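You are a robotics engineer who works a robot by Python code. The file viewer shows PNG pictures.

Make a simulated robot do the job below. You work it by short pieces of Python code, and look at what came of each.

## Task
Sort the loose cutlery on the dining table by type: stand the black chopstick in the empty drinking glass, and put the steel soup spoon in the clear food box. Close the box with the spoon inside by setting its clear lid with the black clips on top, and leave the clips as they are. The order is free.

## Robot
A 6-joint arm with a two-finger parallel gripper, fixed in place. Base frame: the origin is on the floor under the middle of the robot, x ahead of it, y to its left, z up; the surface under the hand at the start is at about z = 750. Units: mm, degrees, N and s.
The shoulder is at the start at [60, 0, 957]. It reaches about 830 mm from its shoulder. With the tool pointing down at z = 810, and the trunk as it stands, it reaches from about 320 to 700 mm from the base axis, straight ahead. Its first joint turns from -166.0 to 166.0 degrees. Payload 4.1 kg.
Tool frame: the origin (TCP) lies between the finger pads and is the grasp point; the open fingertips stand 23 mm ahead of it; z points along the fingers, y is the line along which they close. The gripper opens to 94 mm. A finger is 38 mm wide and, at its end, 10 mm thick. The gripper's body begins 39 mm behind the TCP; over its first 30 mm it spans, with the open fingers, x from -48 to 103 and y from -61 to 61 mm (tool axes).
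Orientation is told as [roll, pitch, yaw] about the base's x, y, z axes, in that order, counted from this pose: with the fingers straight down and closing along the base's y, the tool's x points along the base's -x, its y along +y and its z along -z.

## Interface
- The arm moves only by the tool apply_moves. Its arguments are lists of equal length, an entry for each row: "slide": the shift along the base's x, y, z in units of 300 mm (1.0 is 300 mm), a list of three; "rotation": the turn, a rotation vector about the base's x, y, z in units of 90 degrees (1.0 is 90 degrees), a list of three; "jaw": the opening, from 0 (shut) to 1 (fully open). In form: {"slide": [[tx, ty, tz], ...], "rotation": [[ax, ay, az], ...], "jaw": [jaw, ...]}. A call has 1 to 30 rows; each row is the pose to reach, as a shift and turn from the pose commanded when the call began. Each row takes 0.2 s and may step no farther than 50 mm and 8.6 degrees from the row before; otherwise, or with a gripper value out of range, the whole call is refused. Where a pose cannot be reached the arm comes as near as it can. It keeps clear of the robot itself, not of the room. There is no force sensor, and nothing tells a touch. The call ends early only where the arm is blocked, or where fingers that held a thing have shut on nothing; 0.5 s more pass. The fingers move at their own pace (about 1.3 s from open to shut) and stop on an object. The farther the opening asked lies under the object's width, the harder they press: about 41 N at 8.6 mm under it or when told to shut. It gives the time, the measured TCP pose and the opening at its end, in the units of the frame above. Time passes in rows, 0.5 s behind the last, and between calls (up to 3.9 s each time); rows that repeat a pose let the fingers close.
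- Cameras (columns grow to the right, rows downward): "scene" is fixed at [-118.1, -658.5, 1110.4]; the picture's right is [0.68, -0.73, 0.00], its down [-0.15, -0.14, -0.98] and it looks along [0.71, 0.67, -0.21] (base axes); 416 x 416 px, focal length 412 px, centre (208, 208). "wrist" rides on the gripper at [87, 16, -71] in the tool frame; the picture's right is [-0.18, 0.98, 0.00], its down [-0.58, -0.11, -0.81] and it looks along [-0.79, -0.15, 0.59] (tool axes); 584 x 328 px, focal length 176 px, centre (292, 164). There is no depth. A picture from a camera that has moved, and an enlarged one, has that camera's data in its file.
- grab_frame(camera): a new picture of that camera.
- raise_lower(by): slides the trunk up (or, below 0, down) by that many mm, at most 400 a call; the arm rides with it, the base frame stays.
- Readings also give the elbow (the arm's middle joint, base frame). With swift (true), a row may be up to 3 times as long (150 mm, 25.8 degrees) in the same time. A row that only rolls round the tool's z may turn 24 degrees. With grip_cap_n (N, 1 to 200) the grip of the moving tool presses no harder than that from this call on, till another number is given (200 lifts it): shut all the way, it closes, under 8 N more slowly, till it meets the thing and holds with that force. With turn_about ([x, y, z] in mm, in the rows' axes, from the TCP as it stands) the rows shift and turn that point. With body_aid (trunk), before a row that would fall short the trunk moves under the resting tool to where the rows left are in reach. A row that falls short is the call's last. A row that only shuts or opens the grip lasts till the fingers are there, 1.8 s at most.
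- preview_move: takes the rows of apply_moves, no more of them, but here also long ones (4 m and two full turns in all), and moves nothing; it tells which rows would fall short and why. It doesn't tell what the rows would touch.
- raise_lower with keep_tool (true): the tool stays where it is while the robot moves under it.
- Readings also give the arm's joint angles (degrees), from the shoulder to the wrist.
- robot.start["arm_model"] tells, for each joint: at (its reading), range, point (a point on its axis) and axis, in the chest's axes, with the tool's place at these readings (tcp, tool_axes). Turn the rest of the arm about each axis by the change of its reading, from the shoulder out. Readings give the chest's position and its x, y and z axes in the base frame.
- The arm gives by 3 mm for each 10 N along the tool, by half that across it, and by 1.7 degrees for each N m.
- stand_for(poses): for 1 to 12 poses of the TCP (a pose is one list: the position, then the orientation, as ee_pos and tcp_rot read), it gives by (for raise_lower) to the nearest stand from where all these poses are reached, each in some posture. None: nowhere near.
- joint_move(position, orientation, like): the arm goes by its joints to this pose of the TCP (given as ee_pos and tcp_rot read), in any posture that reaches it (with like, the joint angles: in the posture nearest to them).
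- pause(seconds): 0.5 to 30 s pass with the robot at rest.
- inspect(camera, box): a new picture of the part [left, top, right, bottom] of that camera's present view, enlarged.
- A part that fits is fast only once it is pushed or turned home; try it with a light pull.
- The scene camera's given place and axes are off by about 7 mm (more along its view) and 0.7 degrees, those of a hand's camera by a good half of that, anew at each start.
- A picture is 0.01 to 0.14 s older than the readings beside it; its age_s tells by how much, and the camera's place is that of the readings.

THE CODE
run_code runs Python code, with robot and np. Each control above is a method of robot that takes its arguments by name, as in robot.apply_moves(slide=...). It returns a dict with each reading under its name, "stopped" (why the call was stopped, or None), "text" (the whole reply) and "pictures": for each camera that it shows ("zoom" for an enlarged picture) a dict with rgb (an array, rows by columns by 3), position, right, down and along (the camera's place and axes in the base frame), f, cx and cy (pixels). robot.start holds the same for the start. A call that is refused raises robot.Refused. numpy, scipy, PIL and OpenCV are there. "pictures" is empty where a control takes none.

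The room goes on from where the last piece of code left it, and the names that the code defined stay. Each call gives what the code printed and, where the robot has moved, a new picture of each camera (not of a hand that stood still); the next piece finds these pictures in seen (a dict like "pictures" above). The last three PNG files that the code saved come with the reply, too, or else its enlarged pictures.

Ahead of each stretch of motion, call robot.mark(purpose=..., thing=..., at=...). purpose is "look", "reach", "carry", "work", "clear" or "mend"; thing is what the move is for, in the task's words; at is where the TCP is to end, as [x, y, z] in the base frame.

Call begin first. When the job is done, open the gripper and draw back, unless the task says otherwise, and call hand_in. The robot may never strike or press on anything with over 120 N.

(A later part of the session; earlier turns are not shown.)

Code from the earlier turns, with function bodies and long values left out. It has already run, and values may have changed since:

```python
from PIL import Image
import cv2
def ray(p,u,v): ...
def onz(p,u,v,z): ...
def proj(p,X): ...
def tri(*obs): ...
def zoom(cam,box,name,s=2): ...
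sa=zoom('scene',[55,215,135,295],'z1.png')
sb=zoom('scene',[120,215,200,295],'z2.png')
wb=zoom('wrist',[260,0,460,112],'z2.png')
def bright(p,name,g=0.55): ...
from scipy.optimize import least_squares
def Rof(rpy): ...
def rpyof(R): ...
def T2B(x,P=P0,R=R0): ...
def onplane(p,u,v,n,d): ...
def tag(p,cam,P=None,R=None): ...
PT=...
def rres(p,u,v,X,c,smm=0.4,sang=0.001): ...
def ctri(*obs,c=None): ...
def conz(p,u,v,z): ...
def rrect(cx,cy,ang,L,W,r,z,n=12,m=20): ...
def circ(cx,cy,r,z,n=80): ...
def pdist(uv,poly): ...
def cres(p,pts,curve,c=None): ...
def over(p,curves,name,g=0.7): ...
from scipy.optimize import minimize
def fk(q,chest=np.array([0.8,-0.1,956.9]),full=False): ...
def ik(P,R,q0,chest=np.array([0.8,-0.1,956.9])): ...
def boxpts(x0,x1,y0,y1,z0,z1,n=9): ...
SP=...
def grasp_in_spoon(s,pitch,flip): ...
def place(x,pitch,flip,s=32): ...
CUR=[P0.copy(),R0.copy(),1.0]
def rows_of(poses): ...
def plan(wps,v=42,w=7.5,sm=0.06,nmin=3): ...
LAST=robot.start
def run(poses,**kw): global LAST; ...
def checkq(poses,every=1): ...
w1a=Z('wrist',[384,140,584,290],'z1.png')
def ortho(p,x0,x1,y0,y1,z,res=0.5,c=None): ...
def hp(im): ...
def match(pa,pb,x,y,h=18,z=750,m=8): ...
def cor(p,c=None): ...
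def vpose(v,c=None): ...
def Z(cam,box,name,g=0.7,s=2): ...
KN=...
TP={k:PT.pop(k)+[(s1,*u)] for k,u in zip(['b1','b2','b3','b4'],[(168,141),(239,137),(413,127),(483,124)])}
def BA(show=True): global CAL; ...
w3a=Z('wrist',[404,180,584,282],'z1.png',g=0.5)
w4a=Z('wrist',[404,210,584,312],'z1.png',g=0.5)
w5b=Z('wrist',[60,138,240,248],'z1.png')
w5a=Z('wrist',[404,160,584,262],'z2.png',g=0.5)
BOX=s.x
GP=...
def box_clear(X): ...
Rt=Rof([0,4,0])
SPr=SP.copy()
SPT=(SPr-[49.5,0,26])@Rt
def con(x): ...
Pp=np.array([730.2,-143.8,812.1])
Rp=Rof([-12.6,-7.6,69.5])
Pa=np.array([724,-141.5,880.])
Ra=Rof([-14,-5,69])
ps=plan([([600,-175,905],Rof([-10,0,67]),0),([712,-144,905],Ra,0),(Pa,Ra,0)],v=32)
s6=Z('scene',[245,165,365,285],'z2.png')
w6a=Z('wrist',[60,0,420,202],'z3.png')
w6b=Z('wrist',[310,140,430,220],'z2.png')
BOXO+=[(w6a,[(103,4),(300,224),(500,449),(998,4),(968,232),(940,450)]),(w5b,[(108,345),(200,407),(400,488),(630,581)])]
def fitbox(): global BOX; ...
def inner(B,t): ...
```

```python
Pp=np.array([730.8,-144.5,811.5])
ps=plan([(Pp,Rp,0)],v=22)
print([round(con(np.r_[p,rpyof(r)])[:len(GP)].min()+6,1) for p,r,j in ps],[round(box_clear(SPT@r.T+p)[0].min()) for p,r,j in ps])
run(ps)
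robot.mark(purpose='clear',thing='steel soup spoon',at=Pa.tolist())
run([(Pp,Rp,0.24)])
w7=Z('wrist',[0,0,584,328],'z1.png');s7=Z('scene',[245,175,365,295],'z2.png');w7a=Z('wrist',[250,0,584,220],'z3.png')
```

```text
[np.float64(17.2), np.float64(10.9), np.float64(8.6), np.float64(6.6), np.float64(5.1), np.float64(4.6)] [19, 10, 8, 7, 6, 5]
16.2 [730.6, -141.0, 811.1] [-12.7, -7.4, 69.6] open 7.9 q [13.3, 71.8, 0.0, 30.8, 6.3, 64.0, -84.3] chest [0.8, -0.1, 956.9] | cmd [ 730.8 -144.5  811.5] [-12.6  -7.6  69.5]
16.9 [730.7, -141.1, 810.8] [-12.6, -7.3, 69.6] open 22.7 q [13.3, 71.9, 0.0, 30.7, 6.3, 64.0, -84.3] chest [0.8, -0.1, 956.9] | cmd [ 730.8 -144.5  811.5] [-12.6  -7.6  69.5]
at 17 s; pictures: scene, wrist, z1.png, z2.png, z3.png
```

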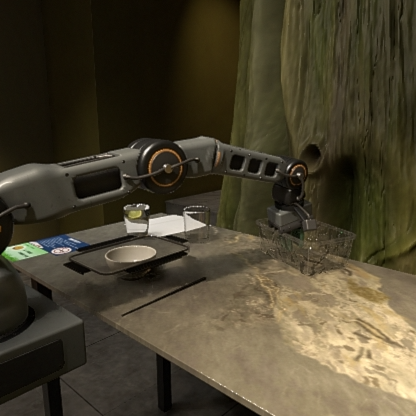

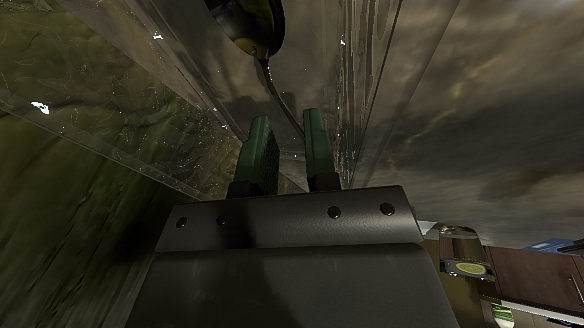

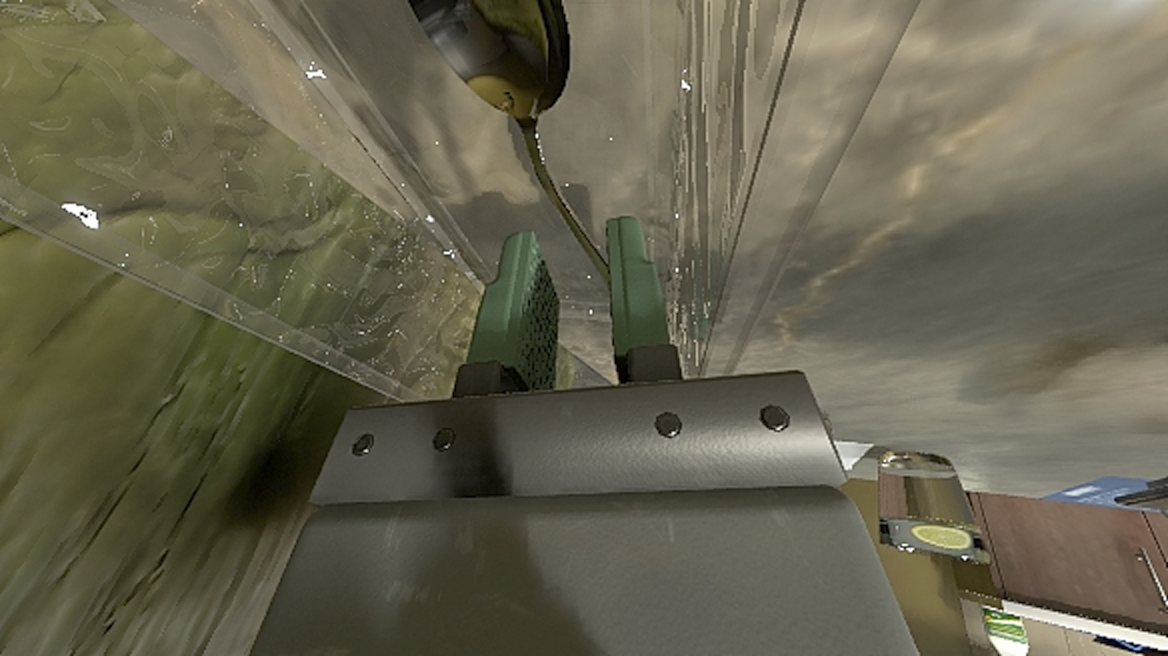

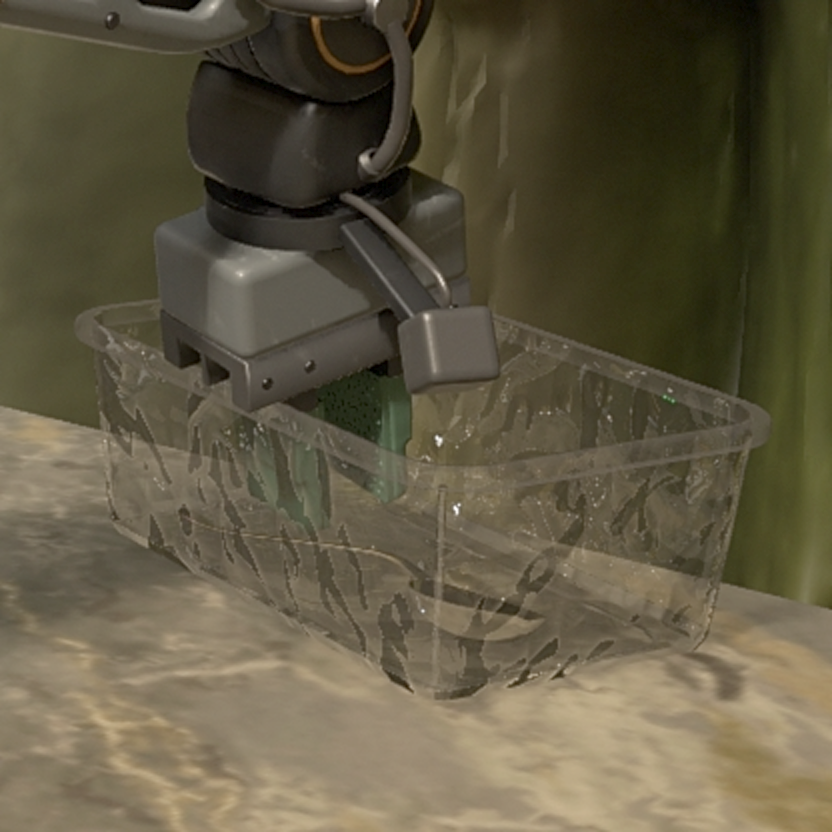

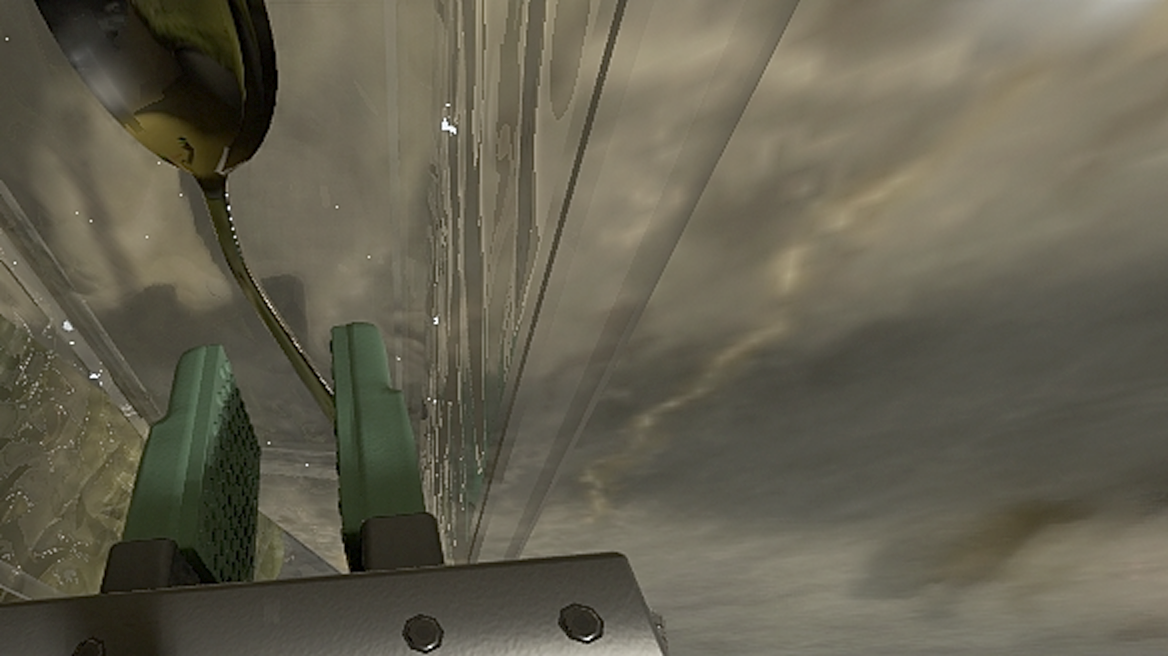

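```python
TP['b1'].append((s7,267,383));TP['b2'].append((s7,309,366))
PT['hookA']=[(w3a,507,166),(w4a,681,188),(w5a,724,88),(sb,131,619)]
PT['ridgeA']=[(w3a,592,207),(w4a,796,257),(w5a,825,112),(sb,135,583)]
PT['cRA']=[(w3a,648,231),(w5a,872,156),(sb,42,571)]
PT['ridgeLA']=[(w3a,541,487),(w4a,649,450),(w5a,646,519)]
PT['cN2']=[(w3a,891,375),(w4a,1070,376),(w5a,1058,389),(sa,174,482)]
PT['cR']=[(sb,655,376),(wb,346,438),(w1a,638,310)]
BA()
print('ridgeB',ctri((w1a,654,261),(wb,284,426),(sb,686,402)))
print('hookB',onplane(cor(sb),646,443,[0,1,0],ctri(*PT['hookA'])[0][1]))
hk=ctri(*PT['hookA'])[0]
print('hook inner',onplane(cor(sb),121,615,[1,0,0],hk[0]))
for uv in [(600,243),(600,262),(700,232),(700,250)]: print('clip outer face',onplane(cor(w4a),*uv,[0,1,0],-37.5))
for uv in [(900,168),(1000,158),(900,230),(900,254),(1030,252),(900,272)]: print('skirt',onplane(cor(w4a),*uv,[0,1,0],-12))
for uv in [(650,155),(750,135)]: print('skirt3',onplane(cor(w3a),*uv,[0,1,0],-12))
z=809.7
print('-y clip outer', conz(wb,227,0,z),conz(wb,275,430,z),'inner',conz(wb,324,0,z),conz(wb,346,436,z))
print('+y clip outer', conz(wb,1119,0,z),conz(wb,995,310,z),'inner',conz(wb,1019,0,z-3),conz(wb,907,330,z-3))
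print('lid edge',[conz(wb,u,300,z) for u in (349,355,365,378,383)])
def crop(p,b,name,s=3):
    im=p['rgb'][b[1]:b[3],b[0]:b[2]].astype(float);lo,hi=np.percentile(im,[1,99]);im=np.clip((im-lo)/(hi-lo),0,1)**0.7
    Image.fromarray(cv2.resize((im*255).astype(np.uint8),None,fx=s,fy=s,interpolation=cv2.INTER_CUBIC)).save(name)
crop(w3a,[780,100,1168,440],'z1.png');crop(wb,[260,330,560,600],'z2.png');crop(sb,[520,220,780,470],'z3.png')
```

```text
cal [-5.92, -3.53, -0.04, -0.46, 0.64, 0.14, 1.3, 1.18, 1.08, -0.02, -0.09, -0.05, 0.18, 0.05, -0.14, -0.14, 0.02, 0.03, 0.02, -1.02, 0.26, 0.24, -0.0, 0.02, -0.02, 0.4, 0.13, 0.36, -0.05, -0.02, -0.0, -0.26, 0.05, 0.12, 0.09, -0.0, 0.02, 0.06, -0.35, -0.14, -0.05, -0.02, 0.04, 0.25, 0.3, -0.1, 0.02, -0.01, -0.08, -0.04, 0.02, -0.12, 0.0, -0.01, -0.0, 0.11, -0.27, -0.15, 0.01, -0.0, 0.01] cost 20.425893217180032
chop [500.3 -66.5 756.2] [0.2 0.2 0.1]
sph [ 574.8 -169.8  752. ] [0.3 0.6 0.6]
spn [ 501.3 -273.7  763.9] [0.4 0.5 0.2]
cR [479.6 -15.4 810.4] [1.  0.6 0.6]
cL [479.8 153.  809.8] [0.3 0.2 0.2]
cF1 [523.5  31.2 809.9] [0.7 0.3 0.6]
cF2 [524.1 105.8 810.3] [0.1 0.1 0. ]
h2 [ 474.  -144.   753.3] [0.3 0.3 0.6]
n2 [ 413.5 -257.   764.4] [0.1 0.1]
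thin [271.7 -74.4 752.5] [0.1 0.1]
hookA [332.5 -27.2 800.6] [0.3 0.2 0.2 0.3]
ridgeA [328.5 -34.6 811.4] [0.2 0.2 0.3 0.1]
cRA [320.6 -15.9 810.8] [0.3 0.2 0.3]
ridgeLA [329.6 167.5 812.3] [0.1 0.1 0.2]
cN2 [276.1 106.8 810.3] [0.2 0.5 0.2 0.1]
ridgeB (array([471.5, -34.4, 811. ]), [0.3439426270383606, 0.27758483156059033, 0.43431962666011653])
hookB [467.  -27.2 801.1]
hook inner [332.5 -24.  800.9]
clip outer face [345.6 -37.5 807.8]
clip outer face [346.9 -37.5 810. ]
clip outer face [335.8 -37.5 808. ]
clip outer face [337.  -37.5 810. ]
skirt [307.9 -12.  798.5]
skirt [298.9 -12.  799. ]
skirt [312.5 -12.  805.9]
skirt [314.3 -12.  808.7]
skirt [303.5 -12.  810.1]
skirt [315.5 -12.  810.8]
skirt3 [313.4 -12.  798.2]
skirt3 [301.9 -12.  798.4]
-y clip outer [368.5 -36.5 809.7] [473.  -37.1 809.7] inner [372.8 -13.6 809.7] [479.2 -14.7 809.7]
+y clip outer [408.  174.7 809.7] [477.1 175.2 809.7] inner [404.4 152.6 806.7] [479.8 153.5 806.7]
lid edge [array([439.4, -11.5, 809.7]), array([439.8,  -9.8, 809.7]), array([440.3,  -6.9, 809.7]), array([441. ,  -3.2, 809.7]), array([441.3,  -1.7, 809.7])]
at 17 s; pictures: z1.png, z2.png, z3.png
```

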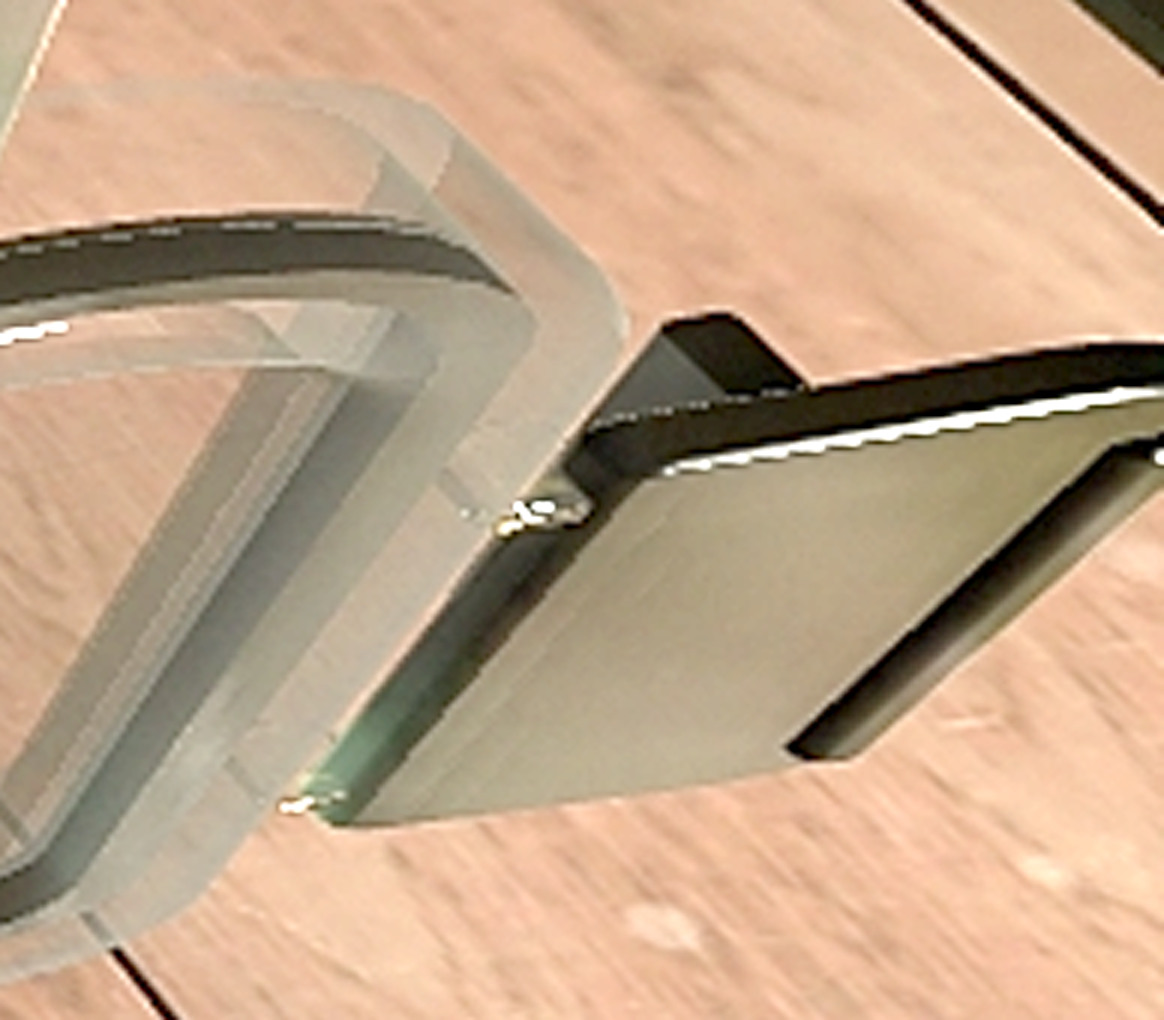

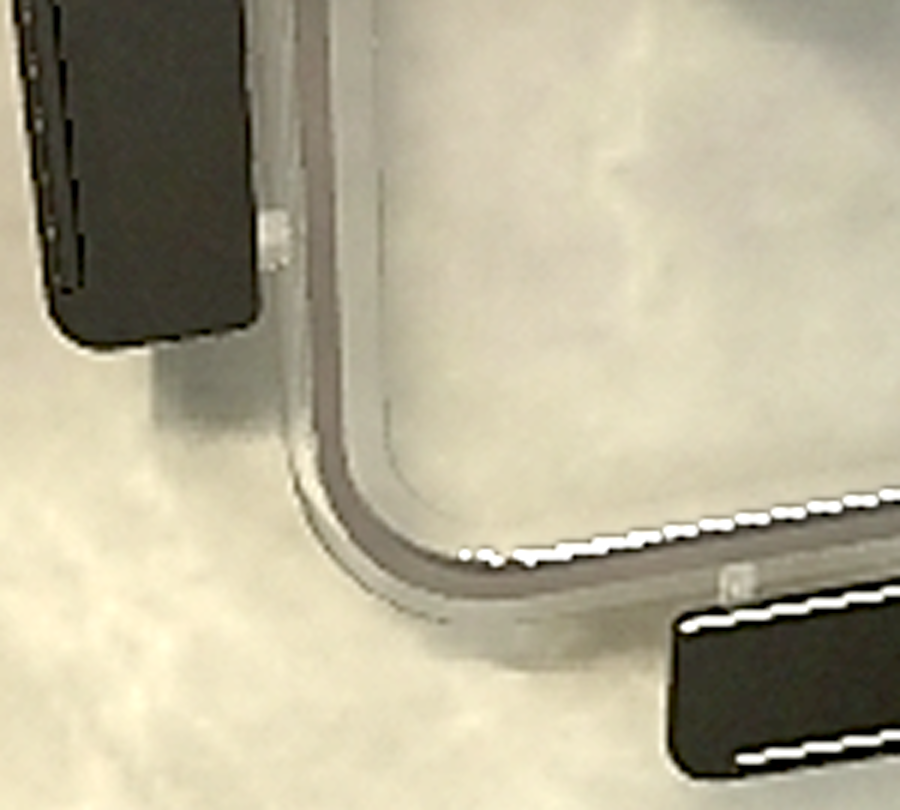

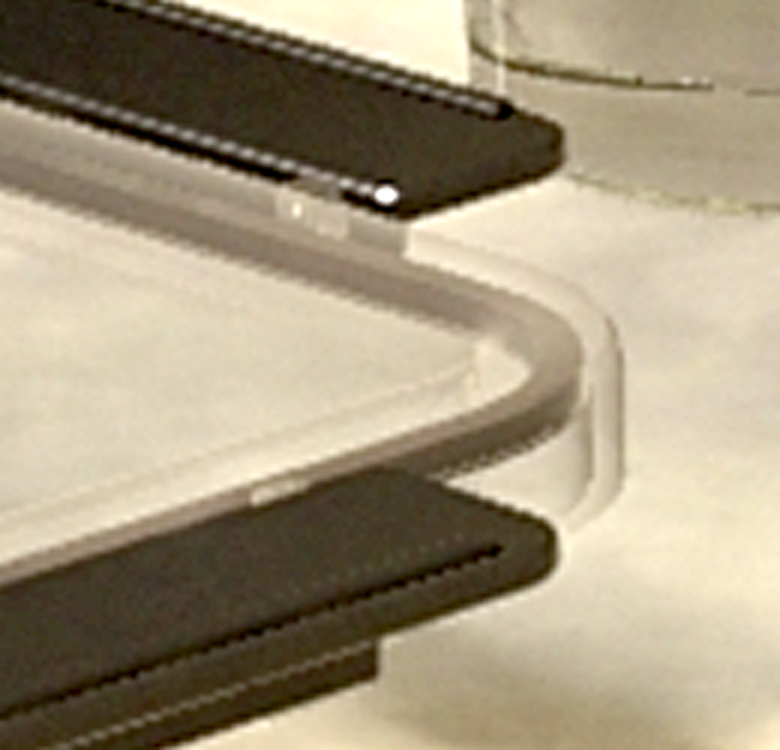

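```python
def Rside(az,pit,up):
    a=np.radians(az);p=np.radians(pit)
    z=np.array([np.cos(a)*np.cos(p),np.sin(a)*np.cos(p),-np.sin(p)]);y=up*np.array([np.cos(a)*np.sin(p),np.sin(a)*np.sin(p),np.cos(p)])
    return np.c_[np.cross(y,z),y,z]
for up in (1,-1):
    RL=Rside(90,4,up);PL=np.array([400,-35.5,806.8])
    nb=np.array([np.cos(np.radians(BOX[2]-90)),np.sin(np.radians(BOX[2]-90)),0]);PB=np.r_[BOX[:2],834]-104*nb;RB=Rside(BOX[2]-90,4,up)
    ps=plan([(Pa+[-8,0,15],Ra,.24),([430,-110,860],Rside(88,12,up),.4),(PL-[0,55,0],RL,.4),(PL,RL,.4),(PL+[0,0,90],RL,0),(PB+[-40,0,70],RB,0),(PB,RB,0)],sm=0)
    print('up',up);checkq(ps,3)
```

```text
up 1
0 [ 729.  -144.1  821.6] [-12.8  -7.3  69.4] 0.24 [ 13.6  69.7   0.   33.    6.1  63.8 -84.3] 0.0
3 [ 697.7 -139.5  892.8] [-8.7 -8.2 65.2] 0.25 [ 14.   57.6   0.   43.1   6.7  69.2 -80.4] 0.0
6 [ 639.6 -133.1  885.7] [  9.8 -15.6  51. ] 0.28 [ 18.2  52.6   0.   54.4  18.4  77.5 -75.2] 0.0
9 [ 581.5 -126.7  878.5] [ 30.  -18.   34.7] 0.32 [ 23.   48.7   0.   66.7  29.7  84.3 -70.8] 0.0
12 [ 523.3 -120.3  871.4] [ 50.1 -14.8  18.6] 0.35 [ 28.3  45.8   0.   80.   40.1  90.1 -67.3] 0.0
15 [ 465.2 -113.9  864.3] [68.2 -6.7  4.8] 0.38 [ 34.1  44.2   0.   93.8  48.9  95.4 -64.4] 0.0
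18 [407.1 -95.1 819.5] [84.1  0.  -0.5] 0.4 [ 38.2  50.4   0.  104.6  52.9  99.4 -70.2] 0.0
21 [400.  -35.5 860.2] [86.  0.  0.] 0.16 [ 32.   41.3   0.  115.4  58.8  98.3 -70.2] 0.0
24 [431.5 -46.7 897.8] [ 86.    0.  -15.6] 0.0 [ 33.8  34.2   0.  119.1  71.9  94.5 -64.6] 0.0
27 [476.3 -62.7 899.2] [ 86.    0.  -37.6] 0.0 [ 33.3  31.8   0.  123.6  92.3  84.6 -65.4] 0.0
30 [521.  -78.6 900.7] [ 86.    0.  -59.7] 0.0 [ 28.5  29.8   0.  127.4 117.8  74.7 -70. ] 0.0
33 [565.8 -94.6 902.1] [ 86.    0.  -81.8] 0.0 [ 19.9  29.7   0.  127.3 149.   65.9 -78.4] 0.0
36 [ 610.5 -110.5  903.5] [  86.     0.  -103.9] 0.0 [ 10.2  32.8   0.  120.3 184.3  59.1 -92. ] 0.0
39 [ 661.  -116.1  842.9] [  86.     0.  -111.6] 0.0 [  6.7  47.7   0.  105.6 197.2  60.3 -97.7] 0.0
40 [ 666.1 -116.1  834. ] [  86.     0.  -111.6] 0 [  6.6  49.6   0.  103.9 197.3  60.5 -97.6] 0.0
up -1
0 [ 729.  -144.1  821.7] [-12.8  -7.3  69.4] 0.24 [ 13.6  69.7   0.   33.    6.1  63.8 -84.3] 0.0
3 [ 698.8 -139.6  892.9] [-17.   -8.2  75. ] 0.25 [ 14.4  51.7   0.   54.9   9.2  56.5 -92.1] 0.0
6 [ 645.1 -133.7  886.3] [-28.5 -16.   95. ] 0.28 [  20.    39.6    0.    80.6   36.8   44.7 -134.2] 0.0
9 [ 591.3 -127.8  879.7] [-42.5 -19.3 116.9] 0.31 [  26.4   35.8    0.    93.7   59.5   52.9 -174.7] 0.0
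12 [ 537.6 -121.8  873.2] [-56.8 -17.2 139. ] 0.34 [  32.2   36.8    0.    99.7   65.8   69.  -202.2] 0.0
15 [ 483.8 -115.9  866.6] [-69.  -10.4 159.5] 0.37 [  36.1   40.3    0.   101.7   62.2   85.2 -223.2] 0.0
18 [ 430.1 -109.9  859.6] [-78.   -0.1 177.9] 0.4 [  37.9   44.     0.   102.3   53.3   98.4 -242.8] 0.0
21 [400.  -35.5 812.2] [-86.   0. 180.] 0.38 [  32.    49.3    0.   112.5   58.2   95.7 -254.5] 0.0
24 [414.5 -40.7 897.3] [-86.    0.  172.8] 0.0 [  33.    35.     0.   117.7   65.    97.9 -245.3] 0.0
27 [459.7 -56.8 898.7] [-86.    0.  150.5] 0.0 [  34.    32.7    0.   121.9   84.2   88.3 -244.7] 0.0
30 [504.8 -72.8 900.1] [-86.    0.  128.3] 0.0 [  30.8   30.4    0.   126.3  107.9   78.2 -247.9] 0.0
33 [550.  -88.9 901.6] [-86.   0. 106.] 0.0 [  23.3   29.4    0.   128.   137.4   68.8 -254.9] 0.0
36 [ 595.1 -105.   903. ] [-86.    0.   83.7] 0.0 [  13.4   31.3    0.   123.6  171.9   61.1 -266.6] 0.0
39 [ 645.5 -116.1  870.1] [-86.    0.   68.4] 0.0 [   6.9   42.     0.   110.5  197.1   59.5 -277.8] 0.0
41 [ 666.1 -116.1  834. ] [-86.    0.   68.4] 0 [   6.6   49.6    0.   103.9  197.3   60.5 -277.6] 0.0
at 17 s; pictures: none, as the robot has not moved
```

```python
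up=-1
RL=Rside(90,4,up);PL=np.array([400,-35.5,806.8]);RB=Rside(BOX[2]-90,4,up)
Pout=np.array([700,-138,925.]);Rout=Rof([-22,-5,71])
qa,_=ik(Pout,Rout,LAST['joint angles'])
Pj=np.array([400,-90,850.]);qb,_=ik(Pj,RL,[38,50,0,105,-127,-99,-70]);print(qa,qb)
for t in np.linspace(0,1,11):
    p,r,pts=fk(qa+(qb-qa)*t,full=True);G=GP@r.T+p;print(round(t,1),p,r[:,2],'low',G[:,2].min().round(),'wrist',pts[5][0])
print(ik(PB,RB,[7,50,0,104,17,-60,-98]))
```

```text
[ 12.8  46.8   0.   58.9   2.9  52.  -84.1] [  38.1   45.9    0.   107.7 -126.6 -102.2  -69.1]
0.0 [ 700. -138.  925.] [ 0.4 -0.  -0.9] low 892.0 wrist [ 632.6 -129.9 1088.5]
0.1 [ 709.1 -196.9  914.2] [ 0.5 -0.2 -0.8] low 879.0 wrist [ 620.4 -153.5 1061.1]
0.2 [ 715.7 -237.4  910.7] [ 0.6 -0.3 -0.7] low 872.0 wrist [ 605.1 -175.5 1034.3]
0.3 [ 719.3 -256.   907.7] [ 0.7 -0.3 -0.6] low 868.0 wrist [ 586.8 -195.7 1008.2]
0.4 [ 716.7 -253.2  899.6] [ 0.9 -0.2 -0.5] low 860.0 wrist [ 565.8 -213.8  983.2]
0.5 [ 702.6 -232.5  884.3] [ 0.9 -0.  -0.4] low 845.0 wrist [ 542.3 -229.5  959.2]
0.6 [ 672.3 -199.6  863.9] [ 0.9  0.2 -0.4] low 825.0 wrist [ 516.7 -242.6  936.6]
0.7 [ 623.3 -161.9  844.1] [ 0.8  0.5 -0.4] low 806.0 wrist [ 489.4 -253.   915.5]
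0.8 [ 557.2 -126.7  831.8] [ 0.5  0.8 -0.4] low 795.0 wrist [ 460.6 -260.5  896. ]
0.9 [ 479.7 -101.1  833. ] [ 0.3  0.9 -0.3] low 792.0 wrist [ 430.6 -265.   878.2]
1.0 [400. -90. 850.] [ 0.   1.  -0.1] low 804.0 wrist [ 400.  -266.6  862.3]
(array([  6.6,  49.6,   0. , 103.9,  17.3, -60.5, -97.6]), np.float64(1.2377768329114294e-13))
at 17 s; pictures: none, as the robot has not moved
```

```python
for qa in ([18,31,0,91,-3,20,-84],[19,30,0,96,-4,15,-84]):
    qa=np.array(qa,float);print(fk(qa)[0],rpyof(fk(qa)[1]))
    Pj=np.array([400,-88,860.]);qb,_=ik(Pj,RL,[38,50,0,105,-127,-99,-70])
    for t in np.linspace(0,1,11):
        p,r,pts=fk(qa+(qb-qa)*t,full=True);G=GP@r.T+p;print(round(t,1),p,'low',G[:,2].min().round(),'ymax',G[:,1].max().round(),'box',box_clear(G)[0].min().round())
```

```text
[ 635.9 -190.3  918.7] [-38.   -1.1  68.9]
0.0 [ 635.9 -190.3  918.7] low 884.0 ymax -116.0 box 63.0
0.1 [ 645.4 -219.5  917.8] low 881.0 ymax -140.0 box 50.0
0.2 [ 653.7 -232.5  917.8] low 880.0 ymax -154.0 box 47.0
0.3 [ 658.1 -229.9  915. ] low 877.0 ymax -160.0 box 44.0
0.4 [ 655.  -213.9  907.3] low 869.0 ymax -164.0 box 36.0
0.5 [ 641.  -188.7  894.8] low 857.0 ymax -150.0 box 31.0
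0.6 [ 613.9 -158.8  879.7] low 841.0 ymax -121.0 box 39.0
0.7 [ 573.4 -129.6  865.3] low 826.0 ymax -91.0 box 75.0
0.8 [ 521.3 -105.6  855.4] low 815.0 ymax -69.0 box 76.0
0.9 [461.6 -90.9 853.1] low 810.0 ymax -59.0 box 112.0
1.0 [400. -88. 860.] low 814.0 ymax -63.0 box 153.0
[ 620.2 -196.1  903. ] [-39.   -0.5  68.7]
0.0 [ 620.2 -196.1  903. ] low 869.0 ymax -120.0 box 59.0
0.1 [ 630.9 -220.7  904.3] low 868.0 ymax -142.0 box 43.0
0.2 [ 640.2 -230.   905.8] low 868.0 ymax -154.0 box 37.0
0.3 [ 645.3 -224.7  904.5] low 866.0 ymax -159.0 box 34.0
0.4 [ 642.6 -207.4  898.6] low 861.0 ymax -162.0 box 31.0
0.5 [ 629.2 -181.9  888.5] low 851.0 ymax -145.0 box 34.0
0.6 [ 603.3 -152.8  875.9] low 837.0 ymax -115.0 box 46.0
0.7 [ 564.6 -124.9  863.8] low 824.0 ymax -87.0 box 75.0
0.8 [ 515.1 -102.7  855.5] low 814.0 ymax -66.0 box 80.0
0.9 [458.5 -89.7 853.7] low 810.0 ymax -58.0 box 114.0
1.0 [400. -88. 860.] low 814.0 ymax -63.0 box 153.0
at 17 s; pictures: none, as the robot has not moved
```

```python
ps=plan([(Pa+[0,0,8],Ra,0.24),([695,-152,925],Rof([-24,-3,69]),0.3),([630,-190,926],Rof([-39,-1,69]),0.36)],v=36,sm=0.05)
print([round(con(np.r_[p,rpyof(r)])[:len(GP)].min()+6,1) for p,r,j in ps])
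print(robot.preview_move(**rows_of(ps))['text'])
robot.mark(purpose='clear',thing='steel soup spoon',at=[630,-190,926])
run(ps)
def jmove(P,R,like):
    global LAST
    r=robot.joint_move(position=[float(x) for x in P],orientation=[float(x) for x in rpyof(R)],like=[float(x) for x in like]);LAST=r
    CUR[0]=np.array(P,float);CUR[1]=R.copy();print(r['text']);return r
Pj=np.array([400,-92,855.]);qb,_=ik(Pj,RL,[38,50,0,105,-127,-99,-70])
robot.mark(purpose='reach',thing='clear lid with the black clips',at=PL.tolist())
jmove(Pj,RL,qb)
w8=Z('wrist',[0,0,584,328],'z1.png');s8=Z('scene',[90,180,260,350],'z2.png');s8b=Z('scene',[250,190,360,300],'z3.png')
```

```text
[np.float64(5.7), np.float64(8.8), np.float64(19.1), np.float64(41.7), np.float64(59.2), np.float64(63.9), np.float64(69.5), np.float64(71.9)]
every row is in reach
19.1 [631.4, -188.0, 927.3] [-38.9, -1.0, 68.9] open 34.2 q [17.8, 29.4, 0.0, 92.5, -4.2, 19.3, -82.8] chest [0.8, -0.1, 956.9] | cmd [ 630. -190.  926.] [-39.  -1.  69.]
time_s: 22.3
ee_pos: [398.3, -93.2, 855.5]
tcp_rot: [-85.7, -0.1, 180.0]
opening: 34.2
joint angles: [38.4, 45.2, 0.0, 107.7, -126.8, -102.5, -68.4]
elbow: [254.1, -149.7, 1151.6]
trunk travel left (down, up): [-387.0, 203.0]
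chest position: [0.7, -0.1, 956.9]
chest axes: [[1.0, 0.0, 0.0001], [0.0, 1.0, 0.0], [-0.0001, 0.0, 1.0]]
at 22 s; pictures: scene, wrist, z1.png, z2.png, z3.png
```

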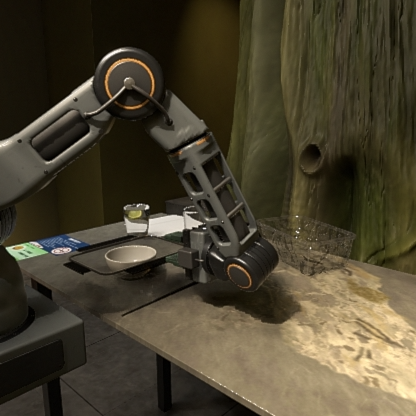

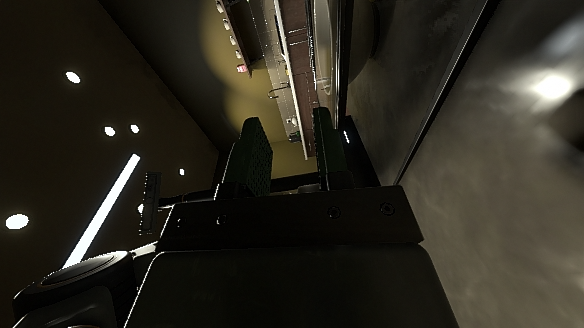

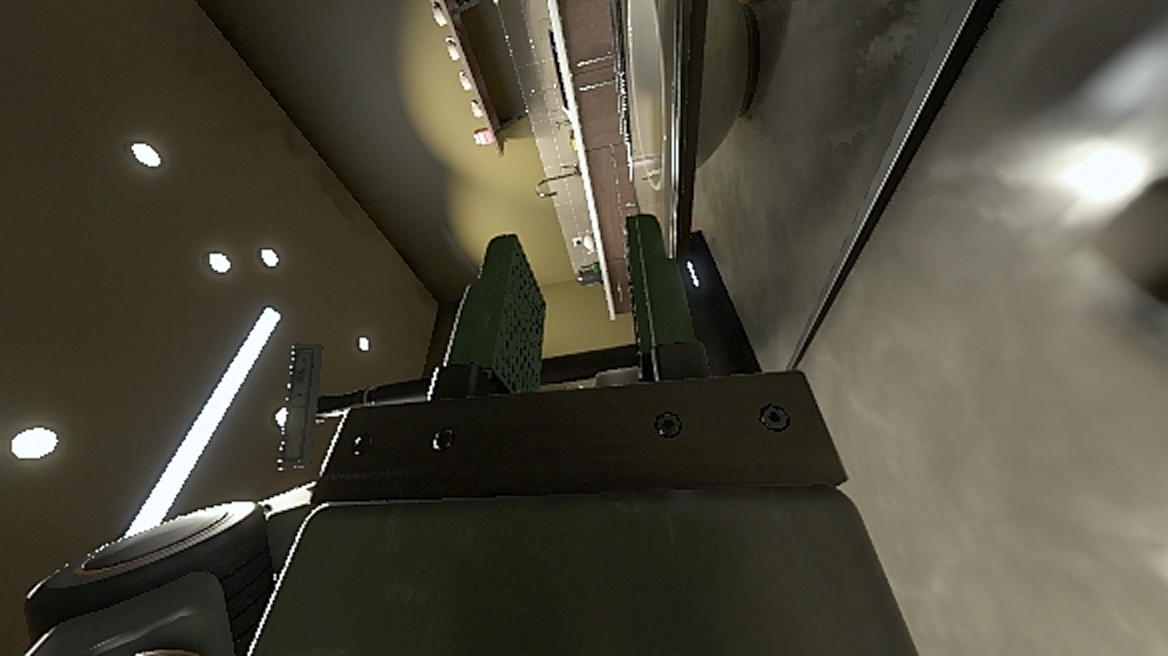

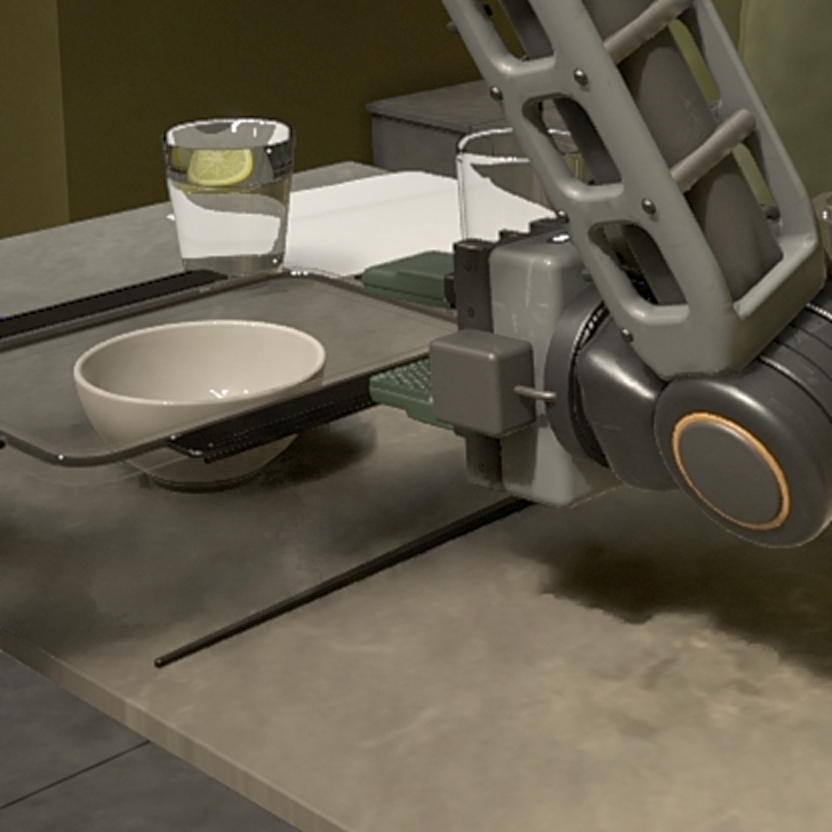

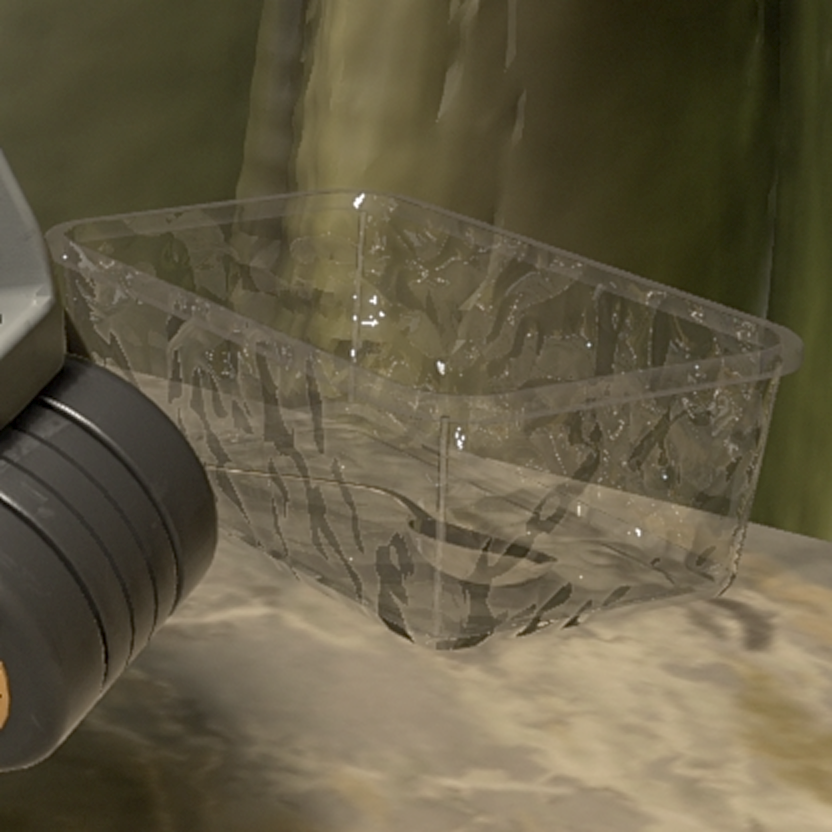

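```python
p,r,pts=fk(LAST['joint angles'],full=True);wc_,ax=pts[5];print(p,wc_,ax)
print('face centre',onplane(cor(s8),728,470,[0,1,0],wc_[1]))
for uv in [(785,548),(750,541),(700,505)]: print(onplane(cor(s8),*uv,[0,1,0],wc_[1]),onplane(cor(s8),*uv,ax,ax@wc_+np.sign(-ax[0])*38))
P8=np.array(LAST['ee_pos']);R8=Rof(LAST['tcp_rot'])
for uv in [(467,483),(505,492),(560,506),(455,242)]: print(R8.T@(onplane(cor(s8),*uv,[1,0,0],P8[0]-25)-P8))
def wire(x0,x1,y0,y1,z0,z1,P,R):
    c=[(x0,y0,z0),(x1,y0,z0),(x1,y1,z0),(x0,y1,z0),(x0,y0,z0),(x0,y0,z1),(x1,y0,z1),(x1,y0,z0),(x1,y0,z1),(x1,y1,z1),(x1,y1,z0),(x1,y1,z1),(x0,y1,z1),(x0,y1,z0),(x0,y1,z1),(x0,y0,z1)]
    return np.array(c,float)@R.T+P
over(s8,[wire(-25,25,-48,48,-92,-39,P8,R8),wire(-19,19,17,27,-29,23,P8,R8),wire(-19,19,-27,-17,-29,23,P8,R8)],'z1.png')
```

```text
[399.9 -92.4 854.8] [ 399.9 -268.9  867.8] [-0.9 -0.  -0.4]
face centre [ 366.3 -268.9  854.8]
[ 398.4 -268.9  816.5] [ 374.4 -287.   830. ]
[ 378.8 -268.9  825.5] [ 374.9 -271.9  827.7]
[ 352.  -268.9  846.9] [ 370.9 -253.3  836.5]
[-24.9  48.1 -39.2]
[-24.9  47.4 -59.9]
[-24.9  46.9 -88.6]
[-25.1 -46.7 -41.7]
at 22 s; pictures: z1.png
```

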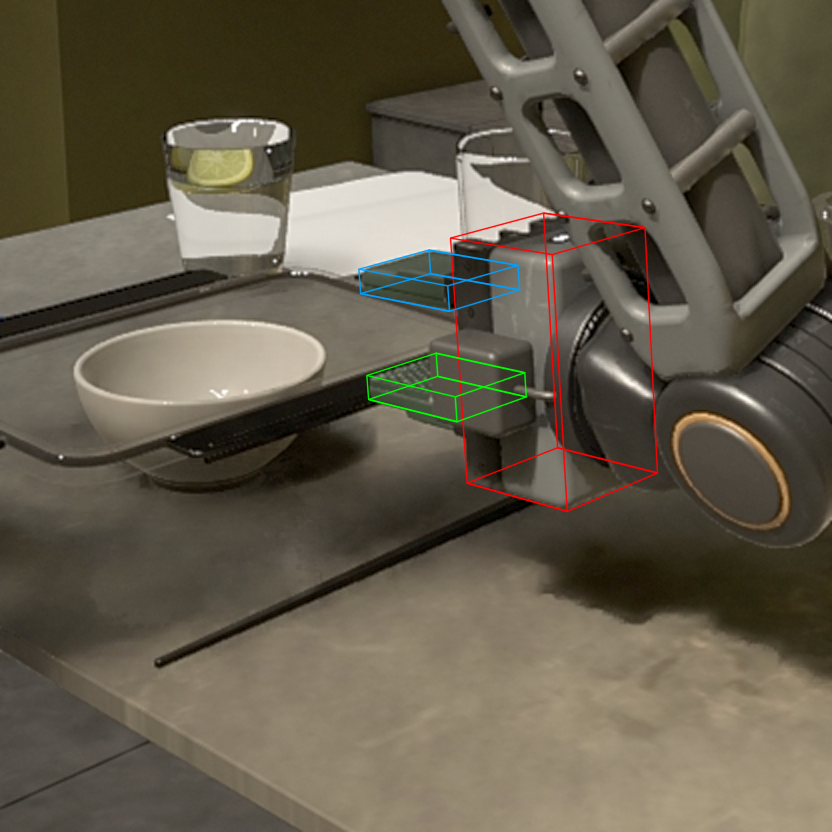

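```python
PL=np.array([400,-35.5,807.])
ps=plan([([400,-78,809],RL,0.36),(PL,RL,0.36)],v=18,sm=0.08)
for p,r,j in ps: print(p)
print(robot.preview_move(**rows_of(ps))['text'])
run(ps)
w9=Z('wrist',[190,0,450,200],'z1.png',g=0.45);s9=Z('scene',[115,235,185,305],'z2.png',g=0.5);w9b=Z('wrist',[235,80,355,150],'z3.png',g=0.45)
```

```text
[400.  -90.9 851.4]
[400.  -87.6 840.5]
[400.  -83.2 826.1]
[400.  -77.6 813.2]
[400.  -65.6 808.5]
[400.  -50.6 807.7]
[400.  -39.3 807.2]
[400.  -35.5 807. ]
every row is in reach
24.1 [400.1, -34.9, 807.6] [-85.8, 0.1, -180.0] open 34.2 q [31.9, 50.2, 0.0, 111.9, -121.8, -95.3, -74.9] chest [0.9, -0.0, 956.9] | cmd [400.  -35.5 807. ] [-86.   0. 180.]
at 24 s; pictures: scene, wrist, z1.png, z2.png, z3.png
```

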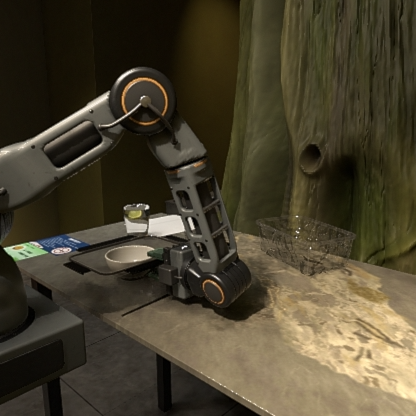

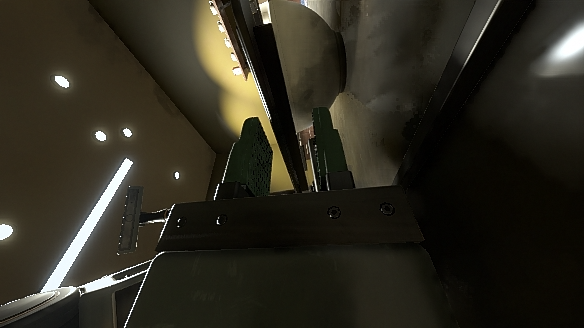

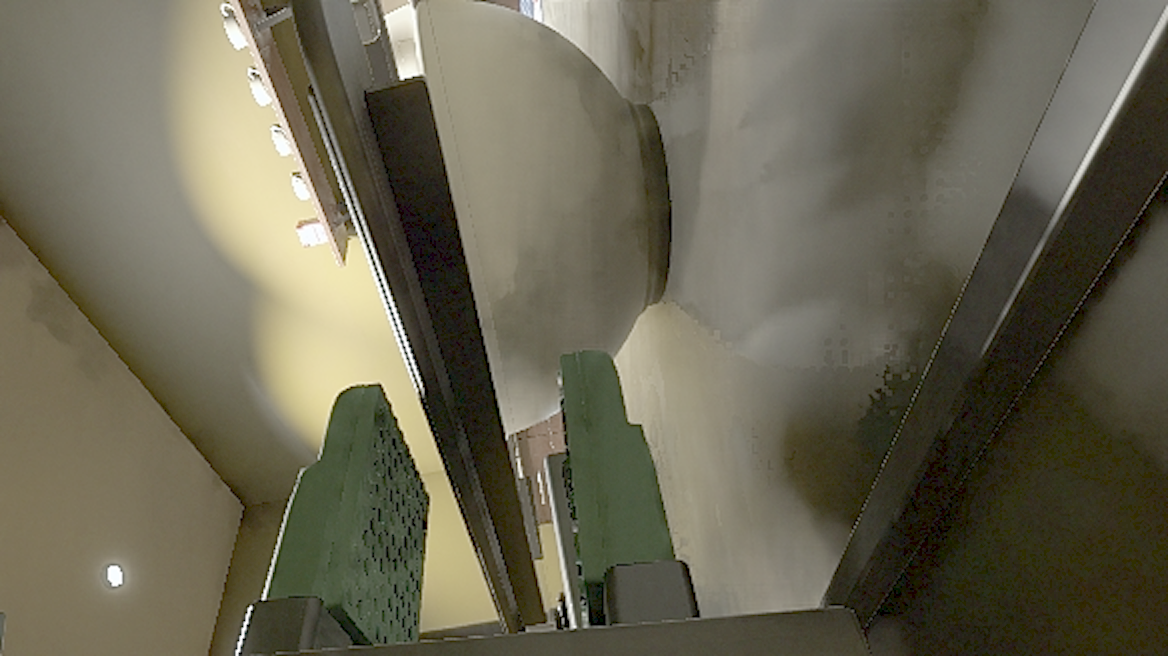

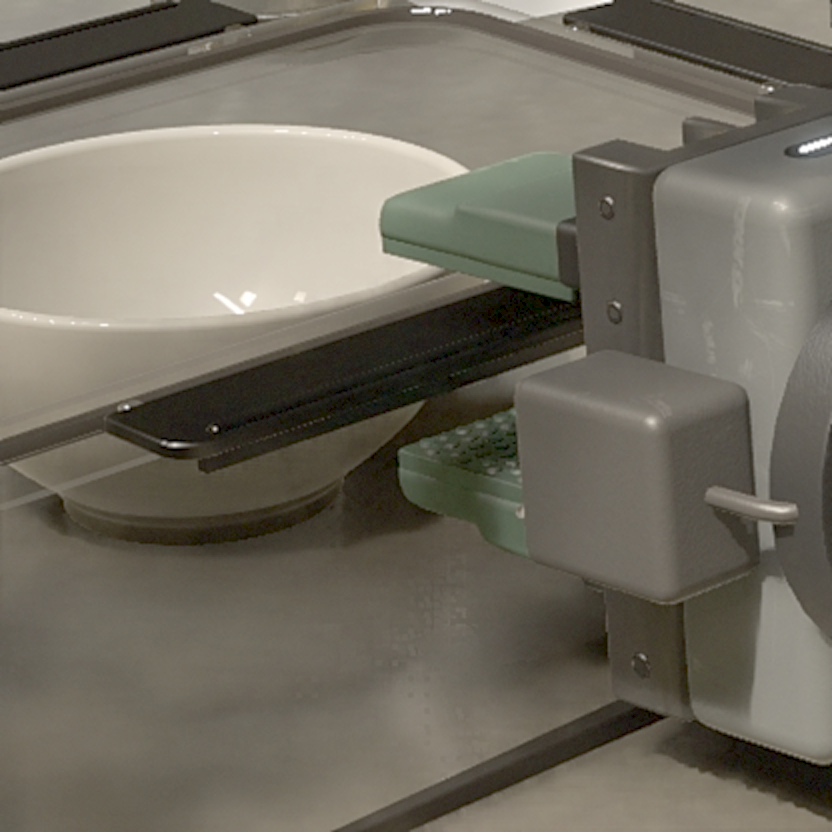

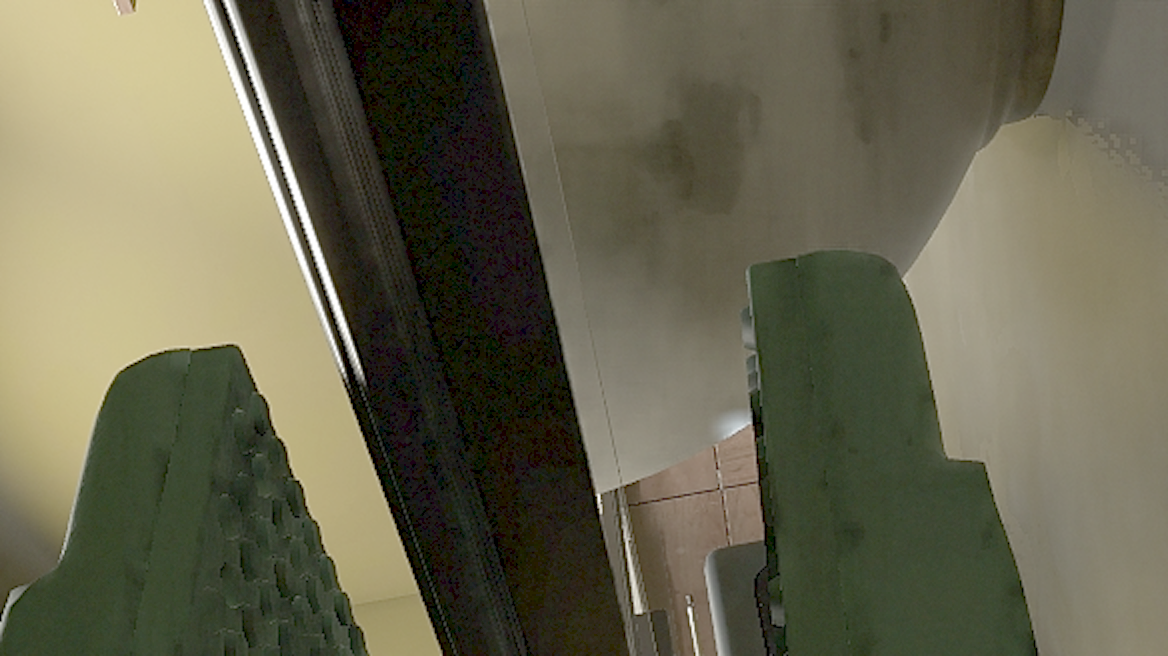

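```python
KN+=[(s9,383,251,(-19,-17.1,23)),(s9,398,452,(-19,17.1,23))]
PT['hookB']=[(sb,646,443),(w9,425,77)]
PT['ridgeB']=[(w1a,654,261),(wb,284,426),(sb,686,402),(w9,311,88)]
BA(False)
P9,R9=vpose(w9['v']);print(P9,rpyof(R9))
for k in('hookA','hookB','ridgeA','ridgeB','cRA','cR'):
    X,e=ctri(*PT[k]);print(k,X,np.round(e,1),R9.T@(X-P9))
for uv in [(524,0),(619,480)]: print('skirt',onplane(cor(w9b),*uv,[0,1,0],-11.5))
print('skirt scene',[conz(s9,*uv,798.6) for uv in [(5,510),(60,493),(150,466)]],[conz(sa,*uv,798.6) for uv in [(650,648),(700,632)]])
# lid outline
LIDO=[(wb,[(357,470),(372,513),(410,536),(800,474),(842,441),(872,395),(887,355)],0),(sb,[(726,335),(705,309),(330,205),(380,209)],0),(sa,[(133,445),(160,415),(220,395)],0),(sa,[(530,666),(440,654),(650,648),(370,624)],-11.7),
 (w3a,[(988,205),(850,395),(800,424)],0),(w3a,[(830,126),(880,127),(660,153)],-11.7),(w1a,[(473,365),(620,535),(690,547)],0)]
s=least_squares(lambda x:np.concatenate([cres(p,u,rrect(*x[:6],x[6]+dz)) for p,u,dz in LIDO]),[400,68.7,0,242,161,30,810.3]);LID=s.x;print(np.round(LID,2).tolist(),s.fun)
over(s9,[rrect(*LID),rrect(*LID[:6],798.6)],'z1.png',0.5)
```

```text
cal [-6.17, -4.27, 0.81, -0.47, 0.68, 0.17, 1.43, 1.15, 0.92, -0.02, -0.07, -0.09, 0.12, -0.08, -0.08, 0.08, 0.02, 0.03, 0.02, -1.01, 0.33, 0.18, -0.01, 0.03, -0.02, 0.36, 0.14, 0.28, -0.05, -0.02, -0.0, -0.32, 0.09, 0.12, 0.1, 0.0, 0.02, 0.01, -0.31, -0.17, -0.05, -0.02, 0.04, 0.24, 0.35, -0.08, 0.03, -0.01, -0.08, -0.07, 0.05, -0.14, -0.0, -0.01, -0.0, 0.07, -0.23, -0.2, 0.01, -0.0, 0.01, 0.0, -0.0, -0.0, -0.0, -0.0, -0.0, 0.36, -0.32, -0.06, -0.0, -0.01, 0.0] cost 24.578522515733372
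[400.5 -35.2 807.5] [ -85.8    0.1 -180. ]
hookA [332.1 -26.9 800.6] [0.3 0.2 0.2 0.4] [-68.3   6.2   8.8]
hookB [467.8 -25.6 800.1] [0.4 0.4] [67.3  6.9 10.1]
ridgeA [328.2 -34.4 811.4] [0.2 0.2 0.3 0.1] [-72.3  -4.1   0.5]
ridgeB [471.2 -34.2 811. ] [0.3 0.3 0.4 0.1] [70.8 -3.4  0.8]
cRA [320.3 -15.7 810.8] [0.3 0.2 0.3] [-80.2  -4.9  19.2]
cR [479.3 -15.2 810.4] [0.9 0.6 0.5] [78.9 -4.2 19.7]
skirt [437.4 -11.5 798.3]
skirt [397.8 -11.5 798.5]
skirt scene [array([302.1, -11.6, 798.6]), array([312.5, -12.1, 798.6]), array([329.8, -13.3, 798.6])] [array([306.7, -12. , 798.6]), array([317.8, -12.3, 798.6])]
[400.84, 69.34, -0.53, 243.97, 160.27, 25.67, 809.33] [-0.  -1.4 -1.5 -0.6 -0.7 -0.1  0.2 -1.  -0.1 -0.1  0.  -0.   0.3  0.5
 -1.  -0.6  0.   0.3 -0.3  0.9  1.6 -0.3 -0.6  0.   6.1 -1.7  0.3]
at 24 s; pictures: z1.png
```

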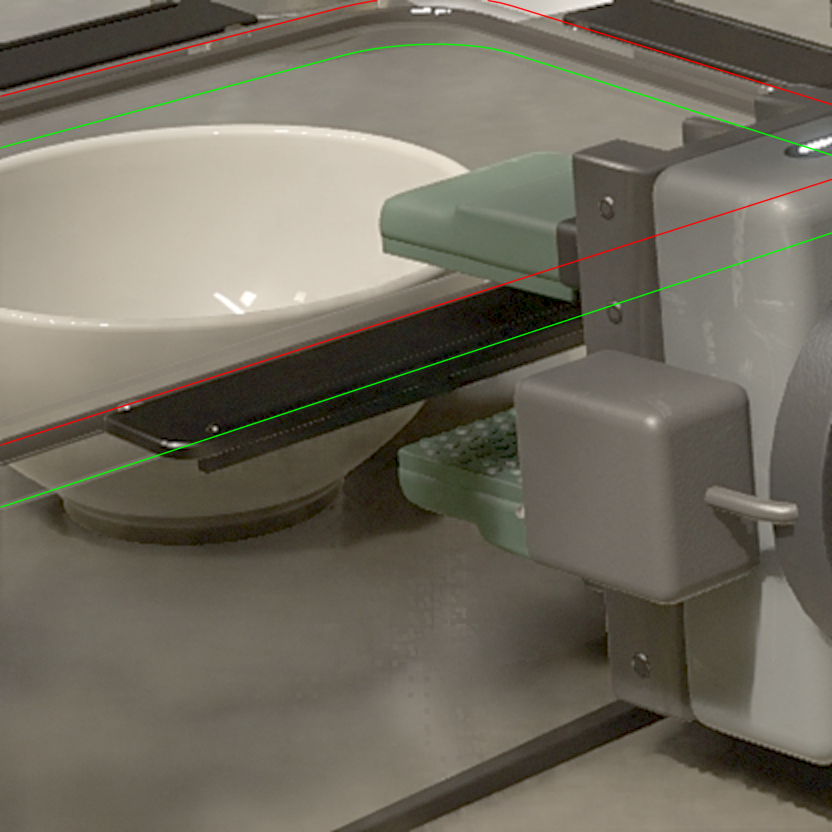

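```python
s9c=Z('scene',[55,215,135,295],'z3.png',g=0.6)
run([(PL,RL,0.0)],grip_cap_n=7.5)
s10=Z('scene',[115,235,185,305],'z2.png',g=0.5);w10=Z('wrist',[190,0,450,200],'z1.png',g=0.45);s10c=Z('scene',[55,215,135,295],'z3.png',g=0.6)
```

```text
26.3 [400.1, -35.1, 807.8] [-85.9, 0.0, 180.0] open 10.8 q [31.9, 50.2, 0.0, 111.9, -121.8, -95.3, -74.9] chest [0.8, -0.1, 956.9] | cmd [400.  -35.5 807. ] [-86.   0. 180.]
at 26 s; pictures: scene, wrist, z2.png, z1.png, z3.png
```

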